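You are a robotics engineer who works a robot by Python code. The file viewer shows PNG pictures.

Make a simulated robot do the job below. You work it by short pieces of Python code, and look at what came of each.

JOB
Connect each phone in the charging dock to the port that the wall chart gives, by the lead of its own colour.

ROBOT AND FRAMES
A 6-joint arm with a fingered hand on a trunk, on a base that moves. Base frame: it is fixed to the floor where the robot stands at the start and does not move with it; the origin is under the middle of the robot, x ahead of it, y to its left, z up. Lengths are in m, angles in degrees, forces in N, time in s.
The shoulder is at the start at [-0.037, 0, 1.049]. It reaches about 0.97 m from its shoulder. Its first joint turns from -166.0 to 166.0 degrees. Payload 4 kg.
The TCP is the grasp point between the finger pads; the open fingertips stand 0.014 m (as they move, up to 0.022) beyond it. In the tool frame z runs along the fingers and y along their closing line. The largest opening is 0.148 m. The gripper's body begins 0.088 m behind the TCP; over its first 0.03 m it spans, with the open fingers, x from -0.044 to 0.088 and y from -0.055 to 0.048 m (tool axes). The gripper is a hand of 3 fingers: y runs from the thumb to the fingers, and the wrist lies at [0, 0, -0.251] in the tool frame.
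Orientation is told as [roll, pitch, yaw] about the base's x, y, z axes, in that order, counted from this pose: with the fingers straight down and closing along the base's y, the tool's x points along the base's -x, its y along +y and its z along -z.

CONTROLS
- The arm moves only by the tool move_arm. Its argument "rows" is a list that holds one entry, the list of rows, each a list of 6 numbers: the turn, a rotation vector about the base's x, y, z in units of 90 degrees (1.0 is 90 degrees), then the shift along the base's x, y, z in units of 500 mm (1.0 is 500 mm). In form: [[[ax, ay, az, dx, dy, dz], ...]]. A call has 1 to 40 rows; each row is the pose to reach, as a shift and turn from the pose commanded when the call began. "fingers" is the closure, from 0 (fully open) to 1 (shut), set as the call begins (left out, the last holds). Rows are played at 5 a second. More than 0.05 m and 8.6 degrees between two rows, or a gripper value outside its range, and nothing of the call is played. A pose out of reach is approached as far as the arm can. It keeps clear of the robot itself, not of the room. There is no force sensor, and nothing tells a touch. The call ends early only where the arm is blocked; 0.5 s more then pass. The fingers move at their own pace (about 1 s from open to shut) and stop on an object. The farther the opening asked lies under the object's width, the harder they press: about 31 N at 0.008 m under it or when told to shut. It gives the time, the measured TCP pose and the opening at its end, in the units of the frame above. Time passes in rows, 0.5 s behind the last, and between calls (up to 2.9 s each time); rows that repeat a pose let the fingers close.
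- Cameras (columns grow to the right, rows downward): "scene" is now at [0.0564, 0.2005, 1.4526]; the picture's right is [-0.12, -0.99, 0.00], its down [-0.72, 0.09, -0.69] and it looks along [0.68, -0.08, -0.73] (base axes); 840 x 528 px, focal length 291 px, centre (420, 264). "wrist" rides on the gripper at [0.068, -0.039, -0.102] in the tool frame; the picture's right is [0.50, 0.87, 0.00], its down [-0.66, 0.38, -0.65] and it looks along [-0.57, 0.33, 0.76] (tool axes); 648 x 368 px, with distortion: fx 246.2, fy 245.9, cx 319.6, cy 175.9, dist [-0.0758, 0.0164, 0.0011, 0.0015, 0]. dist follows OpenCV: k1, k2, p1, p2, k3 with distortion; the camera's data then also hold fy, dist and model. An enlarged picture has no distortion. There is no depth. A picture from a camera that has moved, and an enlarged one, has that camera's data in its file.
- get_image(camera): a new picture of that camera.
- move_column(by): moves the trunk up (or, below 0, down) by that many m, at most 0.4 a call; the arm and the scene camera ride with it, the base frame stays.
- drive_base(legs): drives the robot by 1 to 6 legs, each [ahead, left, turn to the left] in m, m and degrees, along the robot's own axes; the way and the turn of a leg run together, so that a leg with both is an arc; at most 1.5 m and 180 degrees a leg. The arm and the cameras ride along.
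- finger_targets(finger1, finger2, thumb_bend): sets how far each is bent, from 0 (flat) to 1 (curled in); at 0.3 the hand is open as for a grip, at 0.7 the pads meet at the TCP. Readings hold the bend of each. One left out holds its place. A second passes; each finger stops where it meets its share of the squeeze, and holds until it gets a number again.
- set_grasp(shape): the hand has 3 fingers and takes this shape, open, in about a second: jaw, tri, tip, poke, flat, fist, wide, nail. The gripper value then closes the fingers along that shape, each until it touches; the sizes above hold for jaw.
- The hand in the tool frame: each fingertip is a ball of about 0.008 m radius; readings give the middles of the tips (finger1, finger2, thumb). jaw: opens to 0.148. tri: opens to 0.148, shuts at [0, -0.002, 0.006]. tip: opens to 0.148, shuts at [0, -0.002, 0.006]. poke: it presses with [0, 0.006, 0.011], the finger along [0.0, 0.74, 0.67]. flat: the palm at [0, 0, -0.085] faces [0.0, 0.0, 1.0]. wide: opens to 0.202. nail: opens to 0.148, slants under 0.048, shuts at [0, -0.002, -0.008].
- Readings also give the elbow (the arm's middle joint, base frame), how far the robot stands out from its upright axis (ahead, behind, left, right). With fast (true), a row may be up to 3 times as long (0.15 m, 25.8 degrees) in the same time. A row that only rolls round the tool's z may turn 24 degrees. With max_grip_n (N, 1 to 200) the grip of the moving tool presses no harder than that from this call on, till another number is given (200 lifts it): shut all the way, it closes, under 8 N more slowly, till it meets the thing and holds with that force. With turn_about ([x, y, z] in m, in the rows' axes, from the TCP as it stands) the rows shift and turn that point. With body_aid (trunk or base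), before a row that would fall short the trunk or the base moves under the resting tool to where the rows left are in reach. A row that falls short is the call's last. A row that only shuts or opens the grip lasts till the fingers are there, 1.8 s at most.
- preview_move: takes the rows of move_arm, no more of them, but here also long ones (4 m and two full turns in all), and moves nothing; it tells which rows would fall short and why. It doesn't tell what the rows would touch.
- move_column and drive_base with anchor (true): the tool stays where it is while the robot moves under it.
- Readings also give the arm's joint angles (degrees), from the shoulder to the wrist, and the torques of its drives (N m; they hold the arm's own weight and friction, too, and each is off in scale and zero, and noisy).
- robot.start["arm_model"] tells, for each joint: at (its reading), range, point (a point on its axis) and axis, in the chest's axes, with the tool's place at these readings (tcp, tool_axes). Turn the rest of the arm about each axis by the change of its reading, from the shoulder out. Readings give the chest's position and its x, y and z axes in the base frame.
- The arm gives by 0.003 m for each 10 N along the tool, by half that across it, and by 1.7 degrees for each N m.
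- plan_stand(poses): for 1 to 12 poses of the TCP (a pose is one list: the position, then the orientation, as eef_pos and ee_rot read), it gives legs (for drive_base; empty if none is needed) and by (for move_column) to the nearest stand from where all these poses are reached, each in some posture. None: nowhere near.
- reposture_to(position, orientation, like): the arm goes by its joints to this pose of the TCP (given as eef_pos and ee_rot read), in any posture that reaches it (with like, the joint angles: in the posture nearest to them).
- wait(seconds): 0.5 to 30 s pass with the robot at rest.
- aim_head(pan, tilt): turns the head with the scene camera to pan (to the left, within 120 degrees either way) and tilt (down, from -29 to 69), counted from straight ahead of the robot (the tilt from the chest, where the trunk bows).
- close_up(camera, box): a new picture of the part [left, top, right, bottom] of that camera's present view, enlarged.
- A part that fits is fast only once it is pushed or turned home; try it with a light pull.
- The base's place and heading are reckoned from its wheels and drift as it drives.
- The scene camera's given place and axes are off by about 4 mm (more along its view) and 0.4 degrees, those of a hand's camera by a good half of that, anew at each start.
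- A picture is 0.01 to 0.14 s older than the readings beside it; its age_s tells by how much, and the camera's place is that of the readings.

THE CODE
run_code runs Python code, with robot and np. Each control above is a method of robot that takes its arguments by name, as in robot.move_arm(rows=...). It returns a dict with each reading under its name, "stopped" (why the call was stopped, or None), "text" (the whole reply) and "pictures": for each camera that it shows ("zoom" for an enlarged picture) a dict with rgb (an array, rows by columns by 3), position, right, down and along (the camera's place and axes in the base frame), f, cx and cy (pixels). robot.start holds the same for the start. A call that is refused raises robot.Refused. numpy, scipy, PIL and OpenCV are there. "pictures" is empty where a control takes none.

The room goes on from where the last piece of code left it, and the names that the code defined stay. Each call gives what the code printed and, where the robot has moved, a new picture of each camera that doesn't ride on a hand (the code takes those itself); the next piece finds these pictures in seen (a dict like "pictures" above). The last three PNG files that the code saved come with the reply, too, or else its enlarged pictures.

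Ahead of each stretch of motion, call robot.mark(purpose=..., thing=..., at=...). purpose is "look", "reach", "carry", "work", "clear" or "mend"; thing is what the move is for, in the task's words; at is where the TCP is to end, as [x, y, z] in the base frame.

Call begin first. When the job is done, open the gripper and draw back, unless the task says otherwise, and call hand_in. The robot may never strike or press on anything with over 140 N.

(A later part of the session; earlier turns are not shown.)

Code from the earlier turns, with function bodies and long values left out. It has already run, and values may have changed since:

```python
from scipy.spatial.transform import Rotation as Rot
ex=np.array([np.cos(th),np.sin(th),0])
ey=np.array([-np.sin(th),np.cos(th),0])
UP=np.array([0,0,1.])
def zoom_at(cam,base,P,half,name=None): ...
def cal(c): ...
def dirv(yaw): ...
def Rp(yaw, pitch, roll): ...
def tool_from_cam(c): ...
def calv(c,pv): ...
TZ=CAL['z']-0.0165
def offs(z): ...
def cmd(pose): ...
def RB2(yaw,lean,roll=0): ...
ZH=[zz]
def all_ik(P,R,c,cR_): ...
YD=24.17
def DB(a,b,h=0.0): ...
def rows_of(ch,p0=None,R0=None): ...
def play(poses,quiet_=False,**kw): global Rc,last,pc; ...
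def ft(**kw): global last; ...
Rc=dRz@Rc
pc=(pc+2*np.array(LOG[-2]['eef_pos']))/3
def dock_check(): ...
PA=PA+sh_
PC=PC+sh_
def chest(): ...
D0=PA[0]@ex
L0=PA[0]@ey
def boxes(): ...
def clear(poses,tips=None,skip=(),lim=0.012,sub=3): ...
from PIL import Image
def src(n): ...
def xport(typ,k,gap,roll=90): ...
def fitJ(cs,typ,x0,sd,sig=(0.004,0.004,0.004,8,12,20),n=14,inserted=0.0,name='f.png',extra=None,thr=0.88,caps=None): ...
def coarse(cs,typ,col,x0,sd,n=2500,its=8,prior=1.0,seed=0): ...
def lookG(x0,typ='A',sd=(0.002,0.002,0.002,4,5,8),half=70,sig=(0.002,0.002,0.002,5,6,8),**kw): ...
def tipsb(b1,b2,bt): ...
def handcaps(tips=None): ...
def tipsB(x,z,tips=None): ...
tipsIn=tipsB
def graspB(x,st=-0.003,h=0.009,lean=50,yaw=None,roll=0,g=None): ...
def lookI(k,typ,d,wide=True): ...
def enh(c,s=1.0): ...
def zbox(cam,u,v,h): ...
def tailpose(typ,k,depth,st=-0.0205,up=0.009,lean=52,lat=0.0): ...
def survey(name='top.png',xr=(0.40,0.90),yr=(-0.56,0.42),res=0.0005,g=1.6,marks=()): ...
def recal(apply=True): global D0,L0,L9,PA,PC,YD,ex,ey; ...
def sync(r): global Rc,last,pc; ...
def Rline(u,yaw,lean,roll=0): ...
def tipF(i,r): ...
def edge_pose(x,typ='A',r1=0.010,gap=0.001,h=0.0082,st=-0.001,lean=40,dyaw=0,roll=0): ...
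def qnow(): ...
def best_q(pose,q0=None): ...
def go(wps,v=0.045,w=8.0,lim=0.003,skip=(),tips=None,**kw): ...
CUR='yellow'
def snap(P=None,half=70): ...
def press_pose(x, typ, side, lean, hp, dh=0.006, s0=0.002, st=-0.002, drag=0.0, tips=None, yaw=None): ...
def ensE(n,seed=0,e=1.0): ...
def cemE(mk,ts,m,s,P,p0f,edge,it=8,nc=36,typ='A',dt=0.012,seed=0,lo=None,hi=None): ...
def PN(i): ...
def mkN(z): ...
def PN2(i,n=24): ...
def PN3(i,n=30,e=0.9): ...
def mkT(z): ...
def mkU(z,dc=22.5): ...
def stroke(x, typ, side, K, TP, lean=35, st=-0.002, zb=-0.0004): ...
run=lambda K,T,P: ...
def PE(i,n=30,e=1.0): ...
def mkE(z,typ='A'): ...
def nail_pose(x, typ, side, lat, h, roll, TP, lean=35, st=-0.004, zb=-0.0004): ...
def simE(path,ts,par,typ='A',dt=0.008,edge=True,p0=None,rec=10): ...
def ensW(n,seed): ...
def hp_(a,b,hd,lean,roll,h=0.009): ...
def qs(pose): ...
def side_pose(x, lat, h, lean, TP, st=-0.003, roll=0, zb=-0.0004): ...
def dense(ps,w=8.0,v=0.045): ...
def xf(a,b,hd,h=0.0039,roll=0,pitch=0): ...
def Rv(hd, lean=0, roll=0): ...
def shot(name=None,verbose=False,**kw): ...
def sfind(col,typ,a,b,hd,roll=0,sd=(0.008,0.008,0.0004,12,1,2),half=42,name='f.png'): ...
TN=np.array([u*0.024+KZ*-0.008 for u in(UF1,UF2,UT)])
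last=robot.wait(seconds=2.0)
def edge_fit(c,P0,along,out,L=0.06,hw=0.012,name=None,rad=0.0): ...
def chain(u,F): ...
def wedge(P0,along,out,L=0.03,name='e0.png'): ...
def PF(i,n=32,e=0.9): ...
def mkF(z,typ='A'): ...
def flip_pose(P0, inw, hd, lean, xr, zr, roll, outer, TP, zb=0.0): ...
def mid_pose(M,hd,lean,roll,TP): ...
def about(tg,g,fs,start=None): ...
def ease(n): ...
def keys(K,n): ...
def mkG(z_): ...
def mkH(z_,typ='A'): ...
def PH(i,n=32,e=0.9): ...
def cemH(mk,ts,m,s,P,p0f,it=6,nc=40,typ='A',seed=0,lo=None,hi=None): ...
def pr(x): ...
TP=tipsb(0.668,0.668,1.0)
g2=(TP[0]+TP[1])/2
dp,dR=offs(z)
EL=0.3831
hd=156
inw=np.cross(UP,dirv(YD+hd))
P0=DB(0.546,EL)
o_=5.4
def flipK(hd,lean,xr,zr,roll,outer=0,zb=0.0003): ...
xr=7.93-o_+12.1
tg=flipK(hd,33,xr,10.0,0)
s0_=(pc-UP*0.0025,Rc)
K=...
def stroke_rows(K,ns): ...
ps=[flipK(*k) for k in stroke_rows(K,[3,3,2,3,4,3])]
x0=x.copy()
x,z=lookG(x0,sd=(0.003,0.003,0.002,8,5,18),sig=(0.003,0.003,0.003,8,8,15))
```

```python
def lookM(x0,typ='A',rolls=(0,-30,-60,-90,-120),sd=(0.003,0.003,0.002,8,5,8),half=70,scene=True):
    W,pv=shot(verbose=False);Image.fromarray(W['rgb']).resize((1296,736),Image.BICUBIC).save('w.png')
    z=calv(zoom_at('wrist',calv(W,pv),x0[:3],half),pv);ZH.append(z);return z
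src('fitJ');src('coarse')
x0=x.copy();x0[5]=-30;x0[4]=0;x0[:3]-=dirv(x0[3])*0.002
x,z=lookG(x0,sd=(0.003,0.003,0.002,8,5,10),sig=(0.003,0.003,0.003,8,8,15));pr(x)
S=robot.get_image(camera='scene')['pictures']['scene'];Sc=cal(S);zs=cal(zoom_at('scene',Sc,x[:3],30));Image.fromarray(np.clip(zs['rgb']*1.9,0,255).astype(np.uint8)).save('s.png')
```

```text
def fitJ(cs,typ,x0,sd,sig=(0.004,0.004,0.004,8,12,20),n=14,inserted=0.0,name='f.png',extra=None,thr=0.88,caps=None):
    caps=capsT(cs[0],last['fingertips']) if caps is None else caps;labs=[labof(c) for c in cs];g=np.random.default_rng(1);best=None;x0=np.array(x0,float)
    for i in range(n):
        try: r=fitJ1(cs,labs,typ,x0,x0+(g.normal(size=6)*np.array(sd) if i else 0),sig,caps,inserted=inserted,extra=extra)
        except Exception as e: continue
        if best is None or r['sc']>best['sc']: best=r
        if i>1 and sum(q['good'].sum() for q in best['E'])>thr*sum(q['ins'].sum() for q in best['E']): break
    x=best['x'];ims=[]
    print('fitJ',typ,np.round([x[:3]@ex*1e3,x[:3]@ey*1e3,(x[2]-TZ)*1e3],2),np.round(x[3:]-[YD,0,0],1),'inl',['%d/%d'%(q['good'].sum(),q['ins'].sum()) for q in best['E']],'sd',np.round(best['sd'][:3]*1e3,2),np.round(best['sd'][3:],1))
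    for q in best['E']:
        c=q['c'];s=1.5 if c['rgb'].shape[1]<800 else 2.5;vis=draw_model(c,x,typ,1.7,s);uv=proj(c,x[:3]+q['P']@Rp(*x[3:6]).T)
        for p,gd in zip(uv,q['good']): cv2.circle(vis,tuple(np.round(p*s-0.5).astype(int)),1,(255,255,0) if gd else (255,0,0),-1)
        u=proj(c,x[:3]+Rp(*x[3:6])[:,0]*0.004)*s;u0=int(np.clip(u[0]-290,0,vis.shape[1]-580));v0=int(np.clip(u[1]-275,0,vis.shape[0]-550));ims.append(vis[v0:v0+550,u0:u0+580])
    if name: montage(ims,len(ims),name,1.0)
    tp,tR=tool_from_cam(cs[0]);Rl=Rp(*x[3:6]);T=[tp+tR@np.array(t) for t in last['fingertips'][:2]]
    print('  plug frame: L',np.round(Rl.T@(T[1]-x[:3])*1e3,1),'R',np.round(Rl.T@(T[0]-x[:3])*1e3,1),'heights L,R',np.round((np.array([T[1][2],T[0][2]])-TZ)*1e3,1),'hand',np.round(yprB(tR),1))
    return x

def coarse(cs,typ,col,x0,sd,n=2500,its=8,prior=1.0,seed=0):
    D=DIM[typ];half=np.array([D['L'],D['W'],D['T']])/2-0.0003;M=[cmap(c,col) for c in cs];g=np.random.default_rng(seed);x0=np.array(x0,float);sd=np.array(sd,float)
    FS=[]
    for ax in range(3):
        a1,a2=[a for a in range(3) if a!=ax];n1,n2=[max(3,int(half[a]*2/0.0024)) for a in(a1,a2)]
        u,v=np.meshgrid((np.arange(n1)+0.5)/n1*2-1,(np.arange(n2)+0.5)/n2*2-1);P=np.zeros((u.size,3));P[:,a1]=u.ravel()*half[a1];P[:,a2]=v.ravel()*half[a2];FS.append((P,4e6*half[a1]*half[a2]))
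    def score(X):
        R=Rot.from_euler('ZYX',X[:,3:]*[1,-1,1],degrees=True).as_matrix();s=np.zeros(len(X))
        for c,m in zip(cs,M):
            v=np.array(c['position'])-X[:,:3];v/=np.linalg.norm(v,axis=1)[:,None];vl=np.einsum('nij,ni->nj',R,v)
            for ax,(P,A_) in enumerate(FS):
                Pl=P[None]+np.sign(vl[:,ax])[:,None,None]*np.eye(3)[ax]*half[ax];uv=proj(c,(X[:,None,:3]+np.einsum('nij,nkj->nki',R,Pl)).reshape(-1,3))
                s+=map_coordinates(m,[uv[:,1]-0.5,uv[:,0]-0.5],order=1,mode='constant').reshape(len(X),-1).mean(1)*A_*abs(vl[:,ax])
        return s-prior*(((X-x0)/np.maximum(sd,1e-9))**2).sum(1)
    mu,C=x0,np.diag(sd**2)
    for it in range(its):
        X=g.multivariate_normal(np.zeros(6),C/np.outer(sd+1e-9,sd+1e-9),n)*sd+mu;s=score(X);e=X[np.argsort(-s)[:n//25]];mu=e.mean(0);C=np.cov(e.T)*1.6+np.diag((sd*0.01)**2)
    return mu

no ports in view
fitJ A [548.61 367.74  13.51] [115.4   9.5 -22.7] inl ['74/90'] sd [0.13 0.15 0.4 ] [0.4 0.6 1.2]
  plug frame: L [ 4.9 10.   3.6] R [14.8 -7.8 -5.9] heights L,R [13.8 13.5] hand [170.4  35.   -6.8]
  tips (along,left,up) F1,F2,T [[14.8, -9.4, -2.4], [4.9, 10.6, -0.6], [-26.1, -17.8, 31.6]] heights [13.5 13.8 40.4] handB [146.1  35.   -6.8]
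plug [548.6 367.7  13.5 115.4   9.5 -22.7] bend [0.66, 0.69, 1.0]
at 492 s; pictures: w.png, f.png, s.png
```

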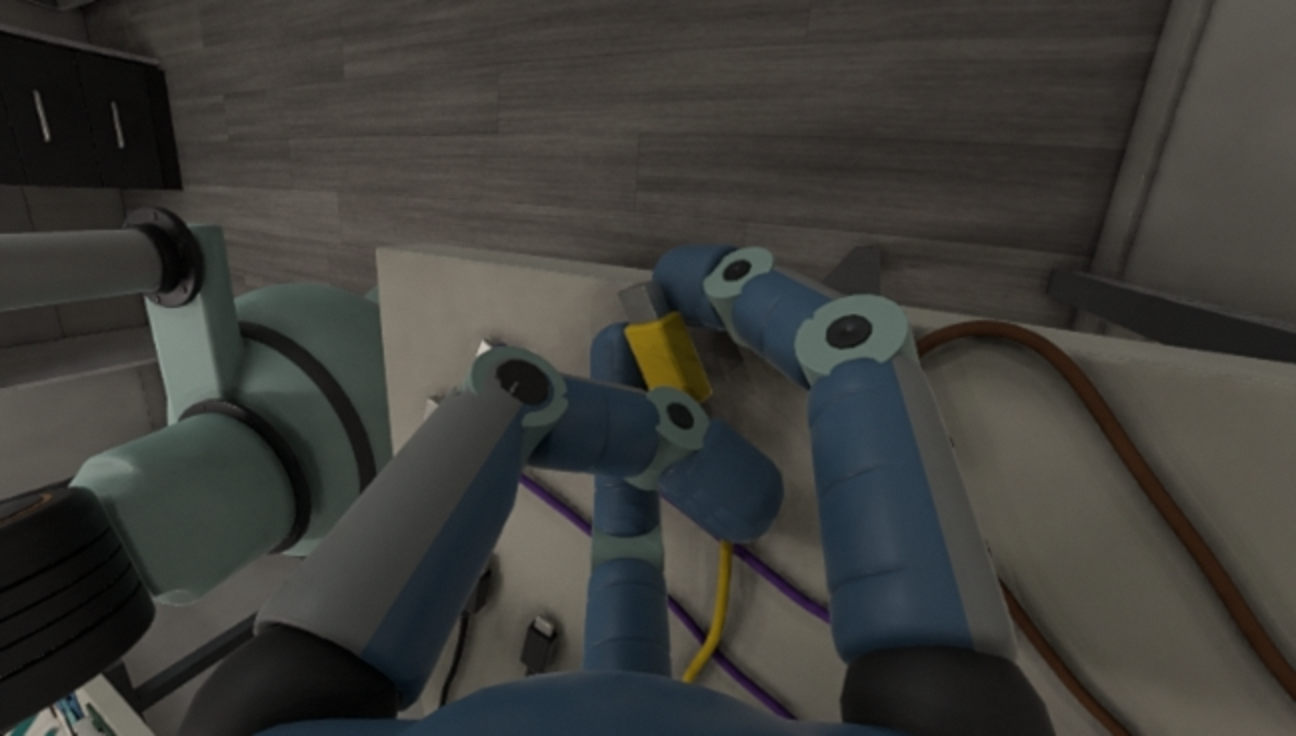

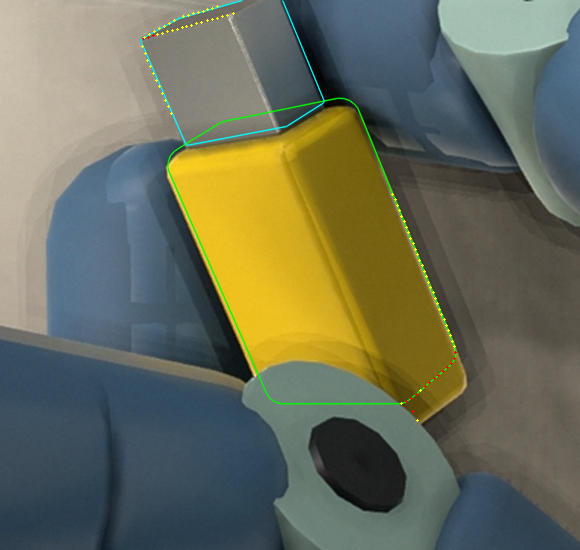

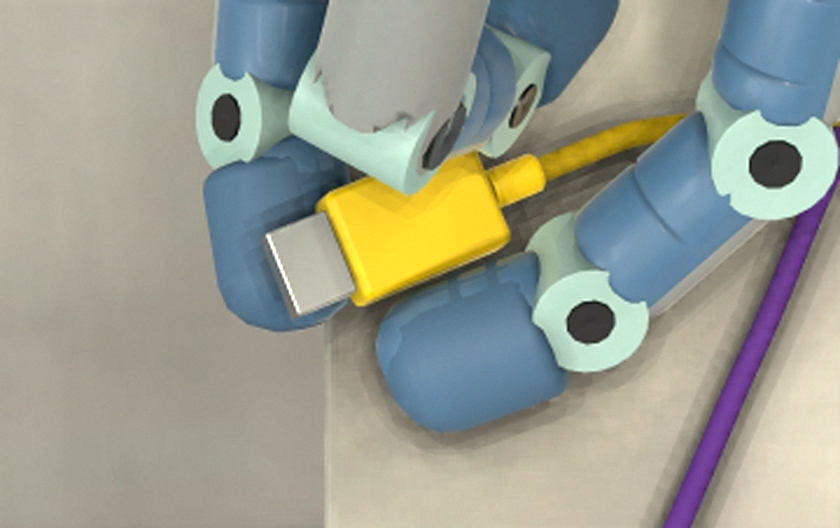

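```python
x0=x.copy();x0[4]=20;x0[5]=-22
x1=coarse([z,zs],'A',CUR,x0,(0.003,0.003,0.003,8,8,10));x=fitJ([z,zs],'A',x1,(0.001,0.001,0.001,3,3,4),sig=(0.003,0.003,0.003,8,8,15),n=25);pr(x)
tp,tR=tool_from_cam(z)
for t in last['fingertips']:
    P=tp+tR@np.array(t);print(np.round([P@ex*1e3,383.1-P@ey*1e3,(P[2]-TZ)*1e3],1))
```

```text
fitJ A [551.64 368.2   19.54] [115.8   8.  -27.6] inl ['65/116', '92/120'] sd [0.03 0.03 0.04] [0.1 0.2 0.4]
  plug frame: L [ 5.1 15.   0.5] R [ 14.8  -2.1 -10.3] heights L,R [13.8 13.5] hand [170.4  35.   -6.8]
plug [551.6 368.2  19.5 115.8   8.  -27.6] bend [0.66, 0.69, 1.0]
[550.7  -2.2  13.5]
[536.9  15.5  13.8]
[577.9  35.7  40.4]
at 492 s; pictures: f.png
```

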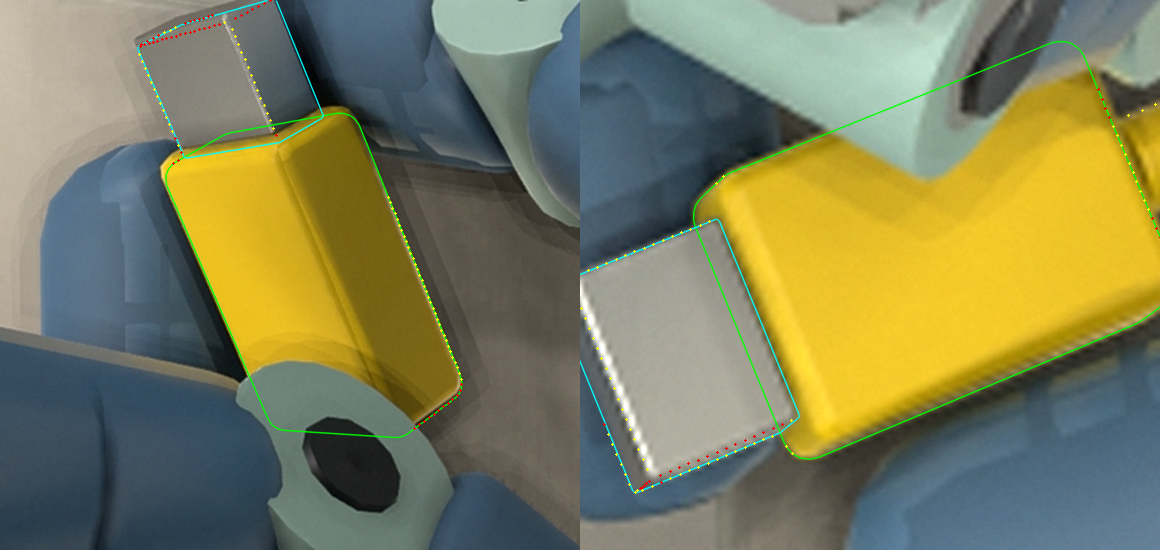

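```python
dp,dR=offs(z);F=np.array(last['fingertips'])
R=dR@Rline(TP[0]-TP[1],YD+119,38,-12);P2=pc+Rc@F[1]-dirv(YD+116)*0.005-UP*0.002
tg=(P2-R@F[1],R);ps=about(tg,F[1],ease(5));clear(ps)
robot.mark(purpose='mend',thing='yellow lead, dock plug (let it sink upright between the tips)',at=tg[0].tolist())
play(ps)
def look2v(x0,typ='A',sd=(0.003,0.003,0.003,8,8,15),n=20,prior=0.5,**kw):
    W,pv=shot(verbose=False);Image.fromarray(W['rgb']).resize((1296,736),Image.BICUBIC).save('w.png');z=calv(zoom_at('wrist',calv(W,pv),x0[:3],70),pv);ZH.append(z)
    S=robot.get_image(camera='scene')['pictures']['scene'];zs=cal(zoom_at('scene',cal(S),x0[:3],30));Image.fromarray(np.clip(zs['rgb']*1.9,0,255).astype(np.uint8)).save('s.png')
    x1=coarse([z,zs],typ,CUR,x0,sd,prior=prior);x=fitJ([z],typ,x1,(0.001,0.001,0.001,3,3,5),sig=(0.002,0.002,0.002,8,8,15),n=n,**kw);tipsIn(x,z);pr(x);return x,z
x0=x.copy();x0[2]-=0.003;x0[5]=-45
x,z=look2v(x0)
```

```text
clearance {'table': (np.float64(4.9), 'F2d', 4)}
t 493.6 tips [[12.9, 7.0, 6.1], [-9.3, 4.0, 4.7], [-0.4, 28.4, -42.6]] q [-10, 11, 109, 45, 59, 40] tq [-0.41, -17.26, -6.7, 0.64, 0.37, 0.09] err [ 0.1  0.1 -0.8]
no ports in view
fitJ A [557.07 352.83  18.84] [111.1   6.1 -35.3] inl ['101/114'] sd [0.13 0.06 0.32] [0.2 0.5 0.4]
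  plug frame: L [14.1 14.7  0.7] R [ 15.7  -4.4 -11.1] heights L,R [12.4 14. ] hand [143.2  38.1 -11.7]
  tips (along,left,up) F1,F2,T [[15.7, -10.0, -6.5], [14.1, 12.4, -8.0], [-30.5, 1.7, 20.5]] heights [14.  12.4 36. ] handB [118.8  38.1 -11.7]
plug [557.1 352.8  18.8 111.1   6.1 -35.3] bend [0.66, 0.69, 1.0]
at 494 s; pictures: scene, w.png, s.png, f.png
```

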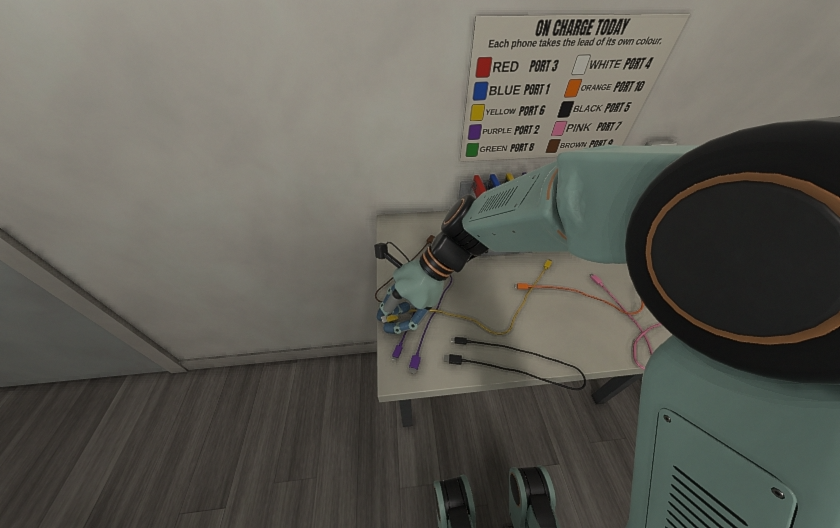

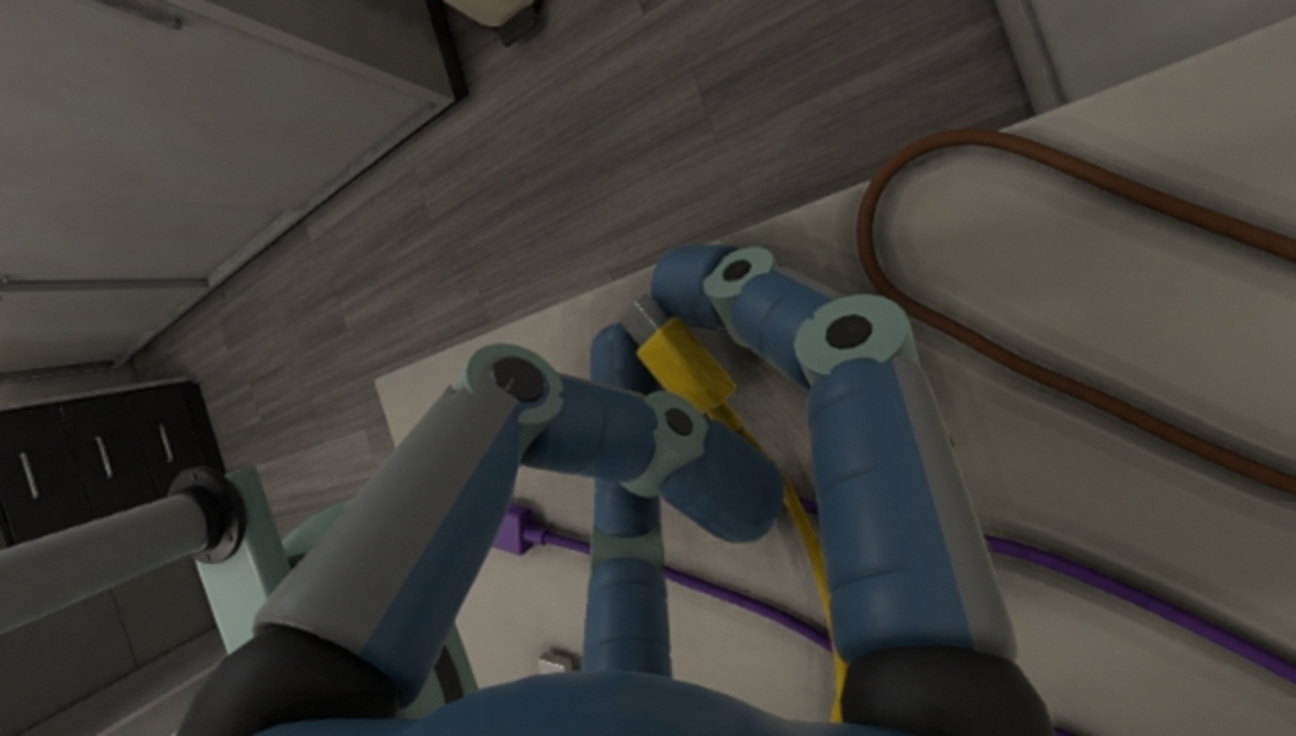

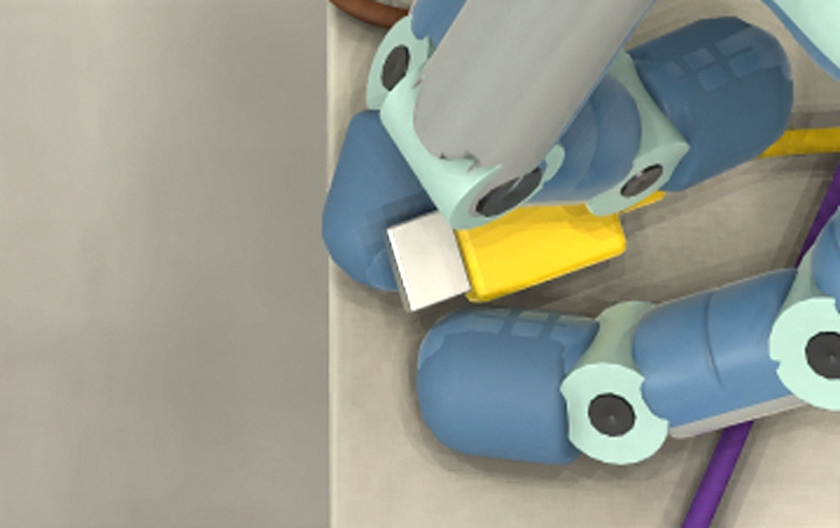

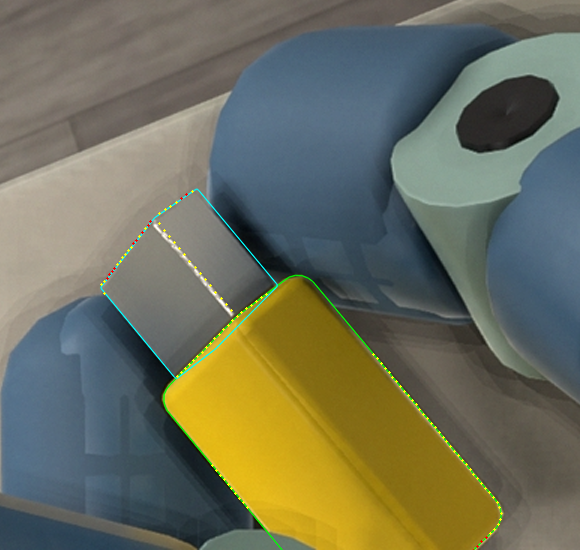

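```python
EF=0.413
_boxes0=boxes
def clear(poses,tips=None,skip=(),lim=0.012,sub=3,verbose=True,start=None):
    C=handcaps(tips);t=np.linspace(0,1,7)[:,None];pts=np.vstack([a+(b-a)*t for _,a,b,r in C]);rad=np.repeat([c[3] for c in C],7);nm=np.repeat([c[0] for c in C],7);res={}
    B=[('table',[EF,-1.5,-0.03],[1.2,EL,0]),('frame',[EF+0.03,-1.5,-0.8],[1.2,EL-0.03,-0.03])]+boxes()
    full=[(pc,Rc) if start is None else start]+list(poses);S_=[]
    if sub>1:
        for i,(a,b) in enumerate(zip(full,full[1:])):
            for f in np.arange(1,sub+1)/sub: S_.append((i,a[0]+(b[0]-a[0])*f,Rot.from_rotvec(Rot.from_matrix(b[1]@a[1].T).as_rotvec()*f).as_matrix()@a[1]))
    else: S_=[(i,a[0],a[1]) for i,a in enumerate(poses)]
    for i,p,R in S_:
        X=p+pts@R.T;X=np.c_[X@ex,X@ey,X[:,2]-TZ]
        for n_,lo,hi in B:
            if n_ in skip: continue
            d=np.linalg.norm(X-np.clip(X,lo,hi),axis=1)-rad;j=d.argmin()
            if d[j]<lim and d[j]<res.get(n_,(9,))[0]: res[n_]=(d[j],nm[j],i)
    if verbose: print('clearance',{k:(round(float(v[0])*1e3,1),str(v[1]),v[2]) for k,v in res.items()} or 'all > %d mm'%(lim*1e3))
    return res
def cant_pose(x,lean,rho,TP,st=-0.003,w=0.0,n=0.0):
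    # face pinch on a plug that lies flat: rho<0 puts finger 2 underneath
    Rx=Rp(*x[3:6]);R=Rx@RB2(0,lean,rho);return x[:3]+Rx@np.array([st,w,n])-R@((TP[0]+TP[1])/2),R
TPc=tipsb(0.69,0.69,1.0);TPo=tipsb(0.63,0.63,1.0)
for hd in(110,120,135,150):
  for out,dr in((0.012,8),(0.02,14),(0.03,20),(0.04,26)):
    s=''
    for lean,rho in((45,-75),(50,-80),(42,-85)):
        L=out/np.sin(np.radians(hd-90));xx=xf(EF-out,-0.06,hd,0.002-L*np.tan(np.radians(dr*0.75)),0,-dr);ps=cant_pose(xx,lean,rho,TPc)
        r=[clear([ps],T_,sub=1,verbose=False,lim=0.05).get('table',(0.05,'')) for T_ in(TPo,TPc)];r=min(r);s+=' | %5.1f %-5s'%(r[0]*1e3,r[1])
    print(hd,out,dr,s,qs(ps))
```

```text
110 0.012 8  |   0.9 F2m   |  -3.5 F2m   |  -3.1 F2m   [[69, 37, 117, 53, 104, -84], [69, 37, 117, -127, -104, 96]]
110 0.02 14  |   6.2 F1tip |   3.9 F2m   |   4.3 F2m   [[71, 36, 119, 52, 100, -89], [71, 36, 119, -128, -100, 91]]
110 0.03 20  |  11.9 F1d   |  13.0 F1d   |  15.8 F2d   [[72, 35, 121, 51, 96, -95], [72, 35, 121, -129, -96, 85]]
110 0.04 26  |  20.3 F1m   |  21.1 F1m   |  26.7 F1m   [[73, 34, 123, 51, 91, -101], [73, 34, 123, -129, -91, 79]]
120 0.012 8  |  -4.4 F2m   | -10.2 F2p   |  -8.1 F2m   [[66, 39, 110, 47, 107, -83], [66, 39, 110, -133, -107, 97]]
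120 0.02 14  |   2.3 F2m   |  -4.3 F2p   |  -1.5 F2m   [[67, 37, 112, 46, 104, -88], [67, 37, 112, -134, -104, 92]]
120 0.03 20  |  11.5 F2m   |   4.7 F2p   |   8.0 F2m   [[69, 35, 115, 46, 100, -93], [69, 35, 115, -134, -100, 87]]
120 0.04 26  |  21.9 F1m   |  15.0 F2p   |  19.2 F2p   [[70, 34, 117, 45, 95, -99], [70, 34, 117, -135, -95, 81]]
135 0.012 8  | -14.0 F2p   | -22.4 body  | -21.0 body  [[60, 41, 101, 39, 112, -84], [60, 41, 101, -141, -112, 96]]
135 0.02 14  | -13.6 F2p   | -14.0 F2p   | -14.0 F2p   [[61, 39, 104, 38, 109, -89], [61, 39, 104, -142, -109, 91]]
135 0.03 20  |  -5.0 F2p   | -12.1 F2p   |  -8.4 F2p   [[63, 37, 106, 37, 105, -94], [63, 37, 106, -143, -105, 86]]
135 0.04 26  |   4.0 F2p   |  -3.2 F2p   |   0.6 F2p   [[64, 35, 109, 37, 101, -99], [64, 35, 109, -143, -101, 81]]
150 0.012 8  | -14.1 body  | -22.4 body  | -30.7 body  []
150 0.02 14  | -14.0 F2p   | -15.3 body  | -24.8 body  [[55, 41, 96, 30, 113, -91], [55, 41, 96, -150, -113, 89]]
150 0.03 20  | -14.0 F2p   | -14.0 F2p   | -19.1 body  [[57, 38, 99, 29, 109, -96], [57, 38, 99, -151, -109, 84]]
150 0.04 26  | -12.0 F2p   | -14.0 F2p   | -14.0 F2p   [[58, 36, 102, 29, 105, -102], [58, 36, 102, -151, -105, 78]]
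at 494 s; pictures: none, as the robot has not moved
```

```python
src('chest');print(last['robot x, y, heading'],last['stands out'],np.array(last['chest position'])@ex,np.array(last['chest position'])@ey)
def qsB(pose,sh):
    c,cR=chest();return [np.round(q).astype(int).tolist() for q in all_ik(pose[0],pose[1],c+sh,cR) if abs(q[3])<162 and abs(q[5])<170]
def nailpose(x,typ='A',h=0.0):
    R=RB2(x[3],0,0);P=x[:3]+dirv(x[3])*(0.011 if typ=='A' else 0.0088);P=np.r_[P[:2],TZ+h];return P,R
def inspose(typ,k,lean=52): return graspB(xport(typ,k,0.003),st=-0.004,h=(PA if typ=='A' else PC)[k-1][2]-TZ,lean=lean)
for dx,dy in((-0.05,0.2),(-0.10,0.15),(-0.10,0.22),(-0.15,0.15),(-0.15,0.0)):
    sh=ex*dx+ey*dy;print('--- base shift',dx,dy)
    print('pick',qsB(nailpose(xf(0.557,0.35,111)),sh)[:1],'place',qsB(nailpose(xf(0.388,0.29,117)),sh)[:1],'brown',qsB(nailpose(xf(0.788,0.243,-38)),sh)[:1])
    for b in(0.3,0.15,0.0): print('cant',b,qsB(cant_pose(xf(0.388,b,117,-0.008,0,-15),45,-78,TPc),sh)[:1],end=' ')
    print();print('ins',[(k,qsB(inspose('A',k),sh)[:1]) for k in(1,2,5,6,9)])
```

```text
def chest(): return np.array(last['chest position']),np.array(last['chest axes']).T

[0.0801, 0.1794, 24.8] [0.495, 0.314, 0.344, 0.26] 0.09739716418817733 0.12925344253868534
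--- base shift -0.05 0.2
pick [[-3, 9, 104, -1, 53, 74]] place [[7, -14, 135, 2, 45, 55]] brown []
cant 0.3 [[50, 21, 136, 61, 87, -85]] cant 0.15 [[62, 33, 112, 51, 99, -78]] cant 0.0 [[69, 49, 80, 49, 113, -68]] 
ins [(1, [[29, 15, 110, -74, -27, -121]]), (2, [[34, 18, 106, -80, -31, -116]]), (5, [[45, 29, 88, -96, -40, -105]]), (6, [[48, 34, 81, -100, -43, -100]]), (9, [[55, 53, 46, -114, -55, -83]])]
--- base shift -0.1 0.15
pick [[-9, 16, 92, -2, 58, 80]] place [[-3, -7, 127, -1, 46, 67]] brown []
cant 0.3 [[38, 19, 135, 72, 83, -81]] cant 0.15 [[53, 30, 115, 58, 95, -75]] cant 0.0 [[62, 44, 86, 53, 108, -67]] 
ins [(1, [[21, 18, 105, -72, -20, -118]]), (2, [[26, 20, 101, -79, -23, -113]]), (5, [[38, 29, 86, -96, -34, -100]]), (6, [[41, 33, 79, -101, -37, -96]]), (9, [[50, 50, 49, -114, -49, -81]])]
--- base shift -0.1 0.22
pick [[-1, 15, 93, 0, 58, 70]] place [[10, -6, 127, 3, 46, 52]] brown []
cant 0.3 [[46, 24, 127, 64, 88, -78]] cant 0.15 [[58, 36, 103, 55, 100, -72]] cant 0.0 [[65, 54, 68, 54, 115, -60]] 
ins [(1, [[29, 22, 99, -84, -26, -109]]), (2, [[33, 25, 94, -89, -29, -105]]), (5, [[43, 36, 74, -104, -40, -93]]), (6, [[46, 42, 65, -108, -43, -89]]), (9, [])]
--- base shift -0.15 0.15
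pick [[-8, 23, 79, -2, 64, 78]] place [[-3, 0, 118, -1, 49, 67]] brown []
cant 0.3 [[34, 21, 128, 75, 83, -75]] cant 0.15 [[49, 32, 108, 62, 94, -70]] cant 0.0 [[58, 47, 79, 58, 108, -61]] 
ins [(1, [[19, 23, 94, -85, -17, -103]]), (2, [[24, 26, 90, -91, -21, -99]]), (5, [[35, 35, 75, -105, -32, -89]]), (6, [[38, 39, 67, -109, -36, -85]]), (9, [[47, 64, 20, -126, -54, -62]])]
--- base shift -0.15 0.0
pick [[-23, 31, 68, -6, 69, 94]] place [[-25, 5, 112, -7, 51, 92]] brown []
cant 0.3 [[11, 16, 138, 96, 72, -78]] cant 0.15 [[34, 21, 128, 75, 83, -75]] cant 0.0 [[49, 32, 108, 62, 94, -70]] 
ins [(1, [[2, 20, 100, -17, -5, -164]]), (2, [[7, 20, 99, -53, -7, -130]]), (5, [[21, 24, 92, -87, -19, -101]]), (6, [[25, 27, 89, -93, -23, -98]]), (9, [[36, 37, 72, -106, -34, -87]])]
at 494 s; pictures: none, as the robot has not moved
```

```python
dEF,dEL=EF-D0,EL-L0
def recal2():
    global EF,EL
    recal();EF,EL=D0+dEF,L0+dEL
a=dirv(x[3]);p1=(pc+a*0.008-UP*0.001,Rc);p2=(pc+a*0.016+UP*0.002,Rc)
tg=(DB(0.553,0.362,0.075),RB2(YD+111,0,0))
ps=[p1,p2]+about(tg,np.zeros(3),ease(6),start=p2);clear(ps)
robot.mark(purpose='clear',thing='yellow lead, dock plug (lay it down)',at=tg[0].tolist())
play(ps)
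robot.mark(purpose='reach',thing='stand for the leads on the left',at=tg[0].tolist())
r=robot.drive_base(legs=[[-0.07,0.15,0]],anchor=True);sync(r);print(r['text'][:300])
```

```text
clearance {'table': (3.9, 'F2d', 0)}
Traceback (most recent call last):
  File "code402", line 9, in <module>
    play(ps)
    ~~~~^^^^
  File "code101", line 11, in play
    r=robot.move_arm(rows=[rows_of(ch)],**kw)
Refused: row 4 steps farther than a row can; nothing moved
at 494 s; pictures: scene
```

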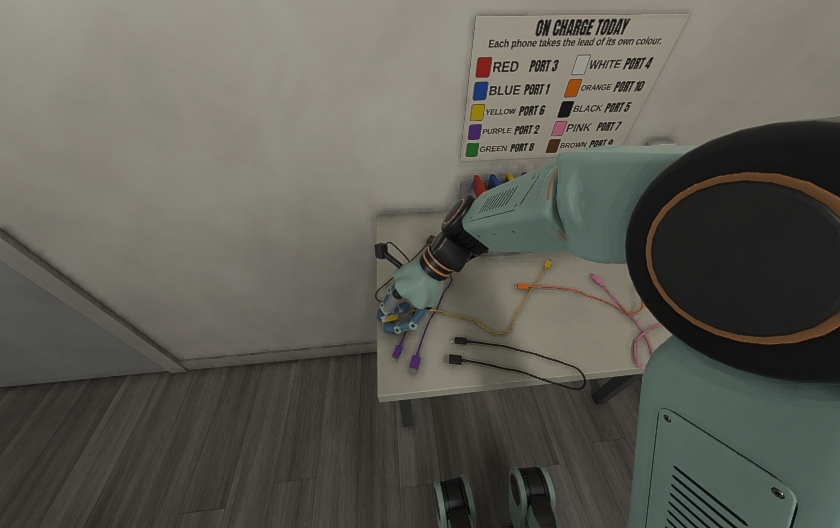

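```python
def glide(tg,g=np.zeros(3),start=None,nmin=2,v=0.045,w=8.2,ramp=0.25):
    s0=(pc,Rc) if start is None else start;n=nmin
    while True:
        t=(np.arange(n)+0.5)/n;vv=np.clip(np.minimum(t,1-t)/ramp,0,1);o=about(tg,g,np.cumsum(vv)/vv.sum(),s0);f_=[s0]+o
        if max(np.linalg.norm(a[0]-b[0]) for a,b in zip(f_,f_[1:]))<=v and max(np.degrees(Rot.from_matrix(a[1]@b[1].T).magnitude()) for a,b in zip(f_,f_[1:]))<=w: return o
        n+=1
ps=[p1,p2]+glide(tg,start=p2);clear(ps)
robot.mark(purpose='clear',thing='yellow lead, dock plug (lay it down)',at=tg[0].tolist())
play(ps)
robot.mark(purpose='reach',thing='stand for the leads on the left',at=tg[0].tolist())
r=robot.drive_base(legs=[[-0.07,0.15,0]],anchor=True);sync(r);print(r['text'][:300])
```

```text
clearance {'table': (3.9, 'F2d', 0)}
t 495.9 tips [[12.9, 7.0, 6.1], [-9.3, 4.0, 4.7], [0.2, 26.7, -40.9]] q [-32, 7, 96, -8, 65, 104] tq [-0.64, -15.67, -7.46, 0.21, -0.04, 0.05] err [ 0.6  0.6 -1.4]
t 500.4 None base [-0.0436, 0.2856, 24.9] q [-10, 8, 92, -3, 66, 81]
t: 500.4
eef_pos: [0.3552, 0.5595, 0.8724]
ee_rot: [-0.1, 0.1, -134.7]
opening: 0.0394
shape: fingers
bend: [0.66, 0.69, 1.0]
fingertips: [[0.0129, 0.007, 0.0061], [-0.0093, 0.004, 0.0047], [0.0, 0.0273, -0.0434]]
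joint angles: [-10.3, 8.1, 0.0, 92.2, -2.6, 66.1, 80.7]
joint torques: [0.44, -17.57,
at 500 s; pictures: scene
```

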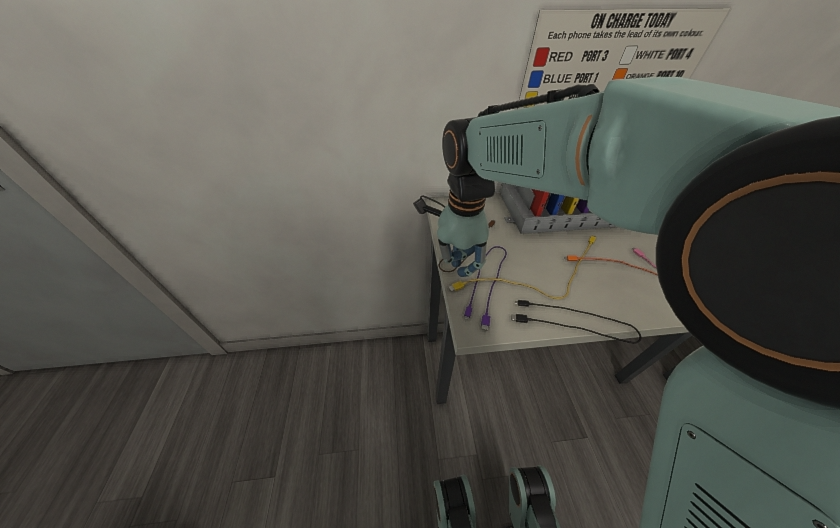

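```python
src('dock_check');o=dock_check();print(np.round(o*1e3,2))
```

```text
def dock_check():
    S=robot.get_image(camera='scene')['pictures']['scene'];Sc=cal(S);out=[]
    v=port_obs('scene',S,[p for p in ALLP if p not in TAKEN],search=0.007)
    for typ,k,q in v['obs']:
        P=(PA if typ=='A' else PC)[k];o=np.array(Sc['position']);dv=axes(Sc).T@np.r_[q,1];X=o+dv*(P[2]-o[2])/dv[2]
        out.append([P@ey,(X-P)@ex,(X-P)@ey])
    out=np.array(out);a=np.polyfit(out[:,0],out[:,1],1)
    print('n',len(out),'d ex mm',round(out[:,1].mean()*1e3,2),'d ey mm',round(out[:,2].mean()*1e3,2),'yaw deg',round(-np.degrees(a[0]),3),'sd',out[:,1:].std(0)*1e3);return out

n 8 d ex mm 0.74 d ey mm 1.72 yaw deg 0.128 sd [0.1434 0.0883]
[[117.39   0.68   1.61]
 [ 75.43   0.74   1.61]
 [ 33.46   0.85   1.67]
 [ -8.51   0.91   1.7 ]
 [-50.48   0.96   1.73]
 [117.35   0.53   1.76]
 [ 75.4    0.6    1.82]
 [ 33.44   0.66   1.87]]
at 500 s; pictures: 2699_zoom.png, 2700_zoom.png, 2701_zoom.png
```

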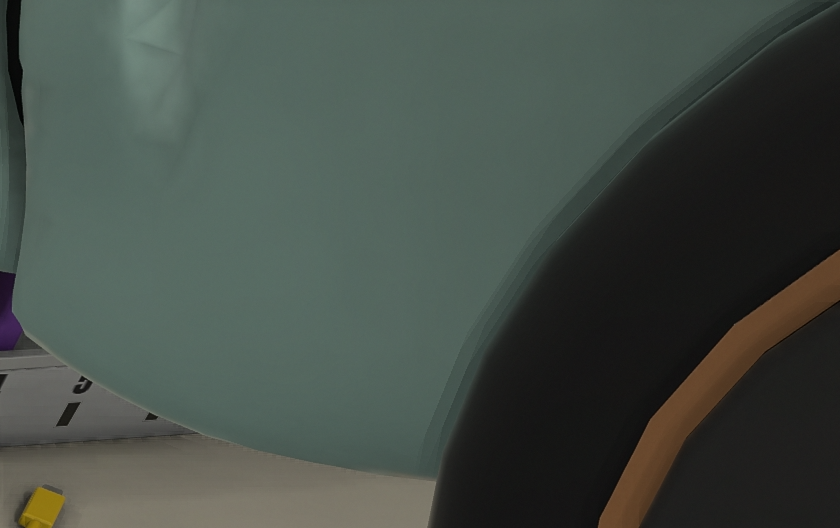

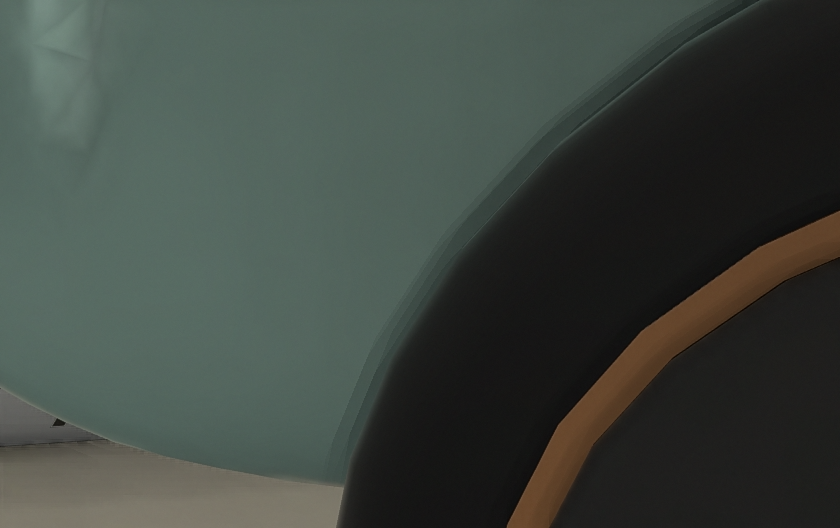

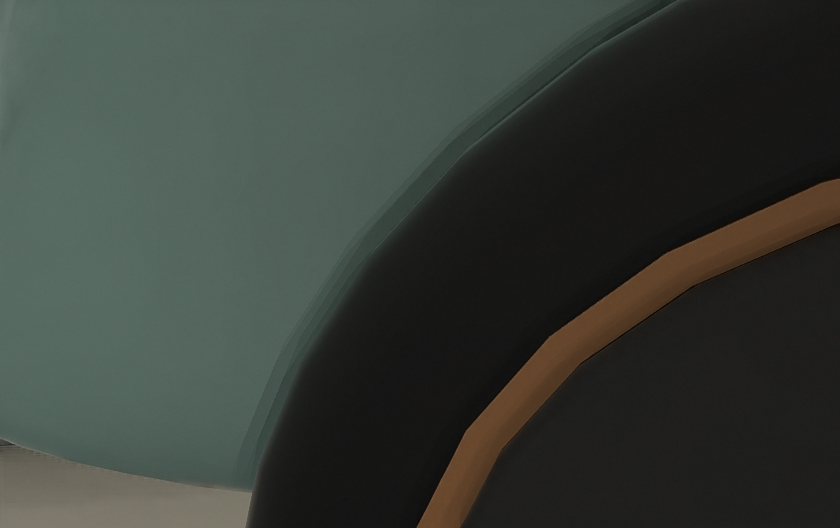

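```python
recal2();print(EF,EL)
x=sfind('yellow','A',0.558,0.352,111)
x,z=lookG(x,sd=(0.002,0.002,0.001,4,2,2));pr(x);dp,dR=offs(z);print(dp*1e3)
survey(xr=(0.36,0.84),yr=(-0.1,0.42),res=0.0005);
```

```text
n 8 d ex mm 0.74 d ey mm 1.72 yaw deg 0.128 sd [0.1434 0.0883]
recal n 8 YD 24.46 D0 0.719 L0 0.1175
0.4138538939454844 0.3832091907091873
fit A [0.3623 0.5533 0.8026] [134.   -2.6  -1. ] inl 151/180 sc 97 sd [0.25 0.05 0.3 ] [0.4 0.6 1. ] | others [(95, -1), (95, -1)]
yellow A [558.9 353.6   3.4 109.5  -2.6  -1. ]
fitJ A [558.42 353.91   4.04] [111.7  -8.4  -0.9] inl ['169/191'] sd [0.05 0.15 0.36] [0.3 0.8 1.1]
  plug frame: L [-2.3  9.  64.8] R [ -5.3 -13.1  62.6] heights L,R [68.3 67. ] hand [135.4   0.2  -0.2]
  tips (along,left,up) F1,F2,T [[-5.3, -12.2, 62.8], [-2.3, 10.0, 64.6], [-32.6, 1.2, 108.8]] heights [ 67.   68.3 116.4] handB [111.    0.2  -0.2]
plug [558.4 353.9   4.  111.7  -8.4  -0.9] bend [0.66, 0.69, 1.0]
[ 1.8032 -0.9946  0.1522]
at 500 s; pictures: w.png, f.png, top.png
```

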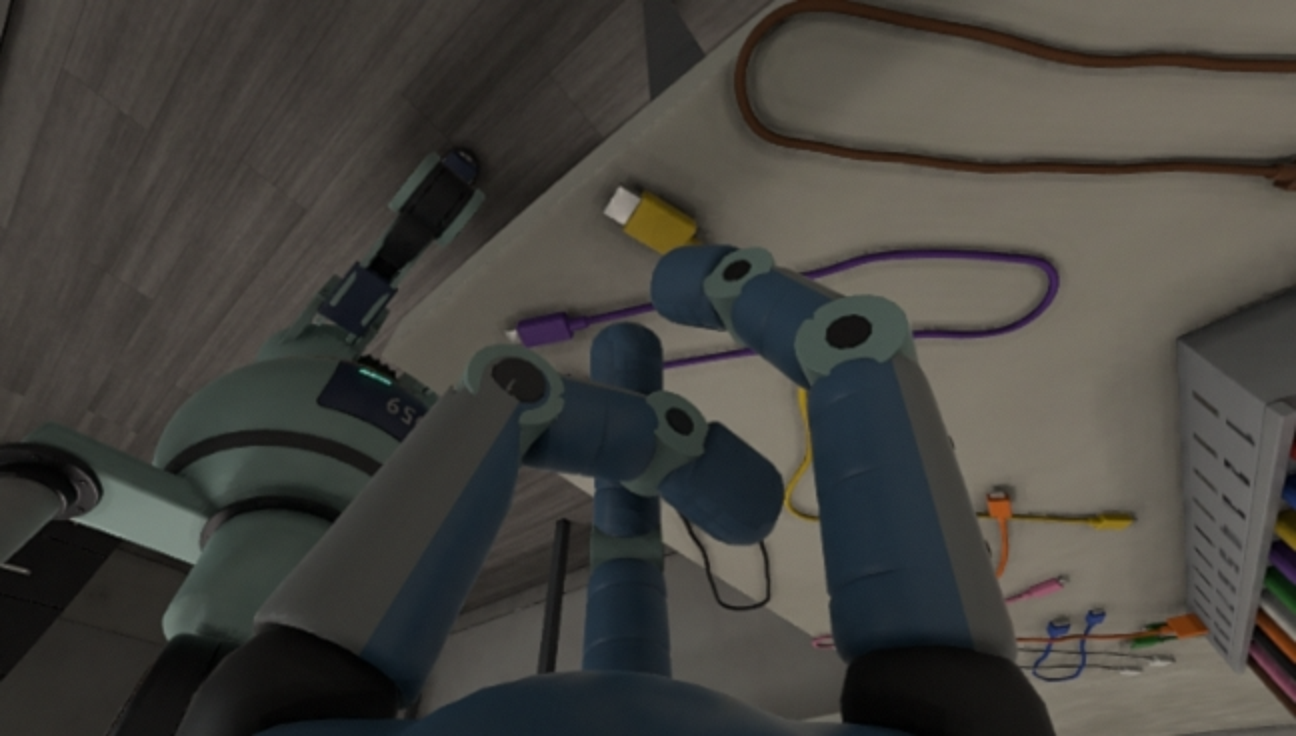

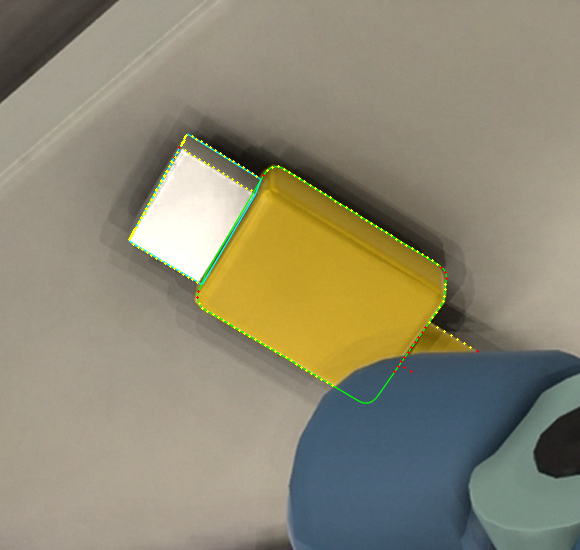

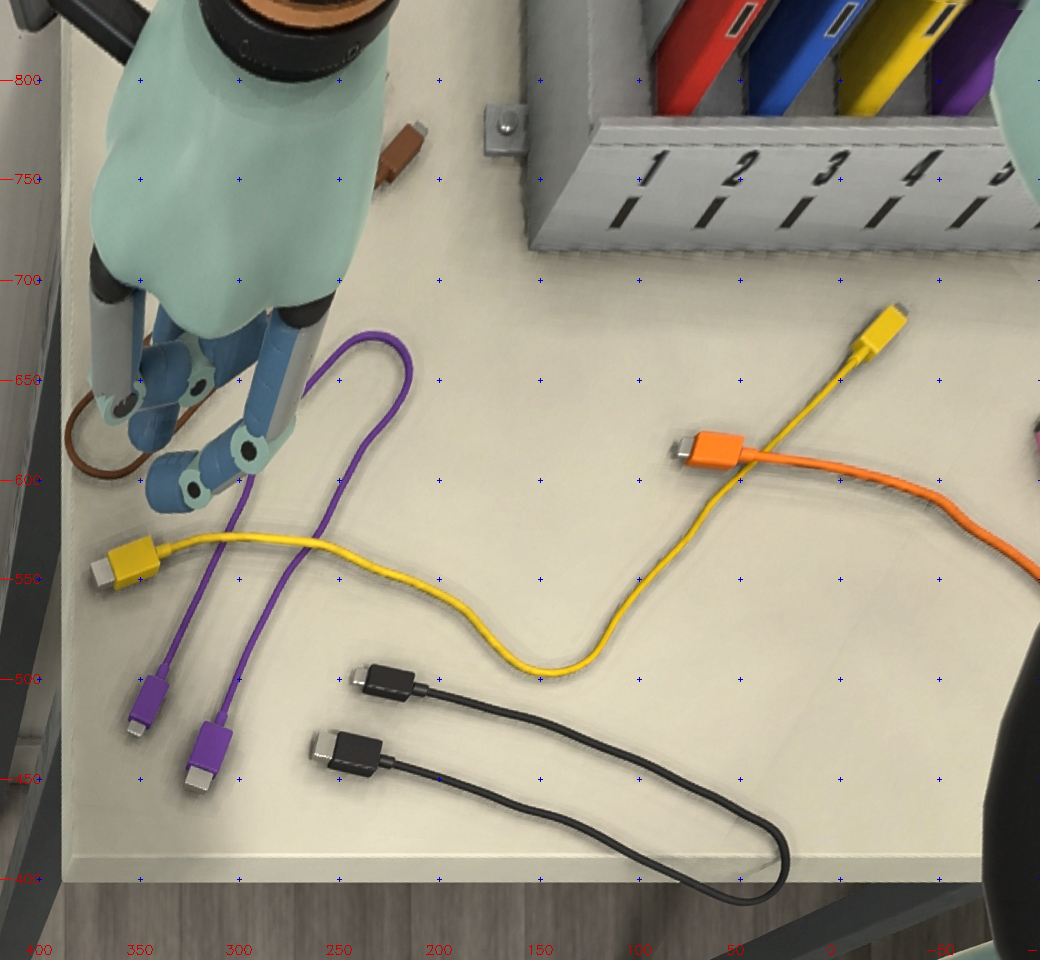

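```python
def nailpose(x,typ='A',h=0.0,ah=None,var=0):
    R=RB2(x[3]+var,0,0);P=x[:3]+dirv(x[3])*((0.0105 if typ=='A' else 0.0085) if ah is None else ah);P=np.r_[P[:2],TZ+h];return P,R
tg=cmd(nailpose(x,h=0.016,ah=0.0095));ps=glide(tg,nmin=6);clear(ps,TN)
robot.mark(purpose='reach',thing='yellow lead, dock plug',at=tg[0].tolist())
play(ps,fingers=1-0.032/0.148)
x,z=lookG(x,sd=(0.002,0.002,0.001,4,2,2));pr(x);dp,dR=offs(z);print(dp*1e3)
```

```text
clearance all > 12 mm
t 502.0 tips [[21.7, 11.6, -7.3], [-21.5, 11.6, -7.3], [-0.1, -24.7, -7.6]] q [-10, 12, 97, -3, 58, 80] tq [0.35, -18.38, -6.69, 0.15, -0.02, 0.12] err [-0.4  0.7  1.1]
no ports in view
fitJ A [559.94 353.92   5.23] [109.7  -3.3  -0.7] inl ['170/187'] sd [0.05 0.16 0.24] [0.2 0.4 0.7]
  plug frame: L [-3.3 21.5 19.4] R [ -2.  -21.6  19. ] heights L,R [24.5 24.6] hand [135.8   0.1  -0.2]
  tips (along,left,up) F1,F2,T [[-2.0, -21.4, 19.3], [-3.3, 21.8, 19.1], [33.6, 1.4, 21.6]] heights [24.6 24.5 24.9] handB [111.4   0.1  -0.2]
plug [559.9 353.9   5.2 109.7  -3.3  -0.7] bend [0.66, 0.66, 0.54]
[ 1.0083 -1.861  -1.102 ]
at 502 s; pictures: scene, w.png, f.png
```

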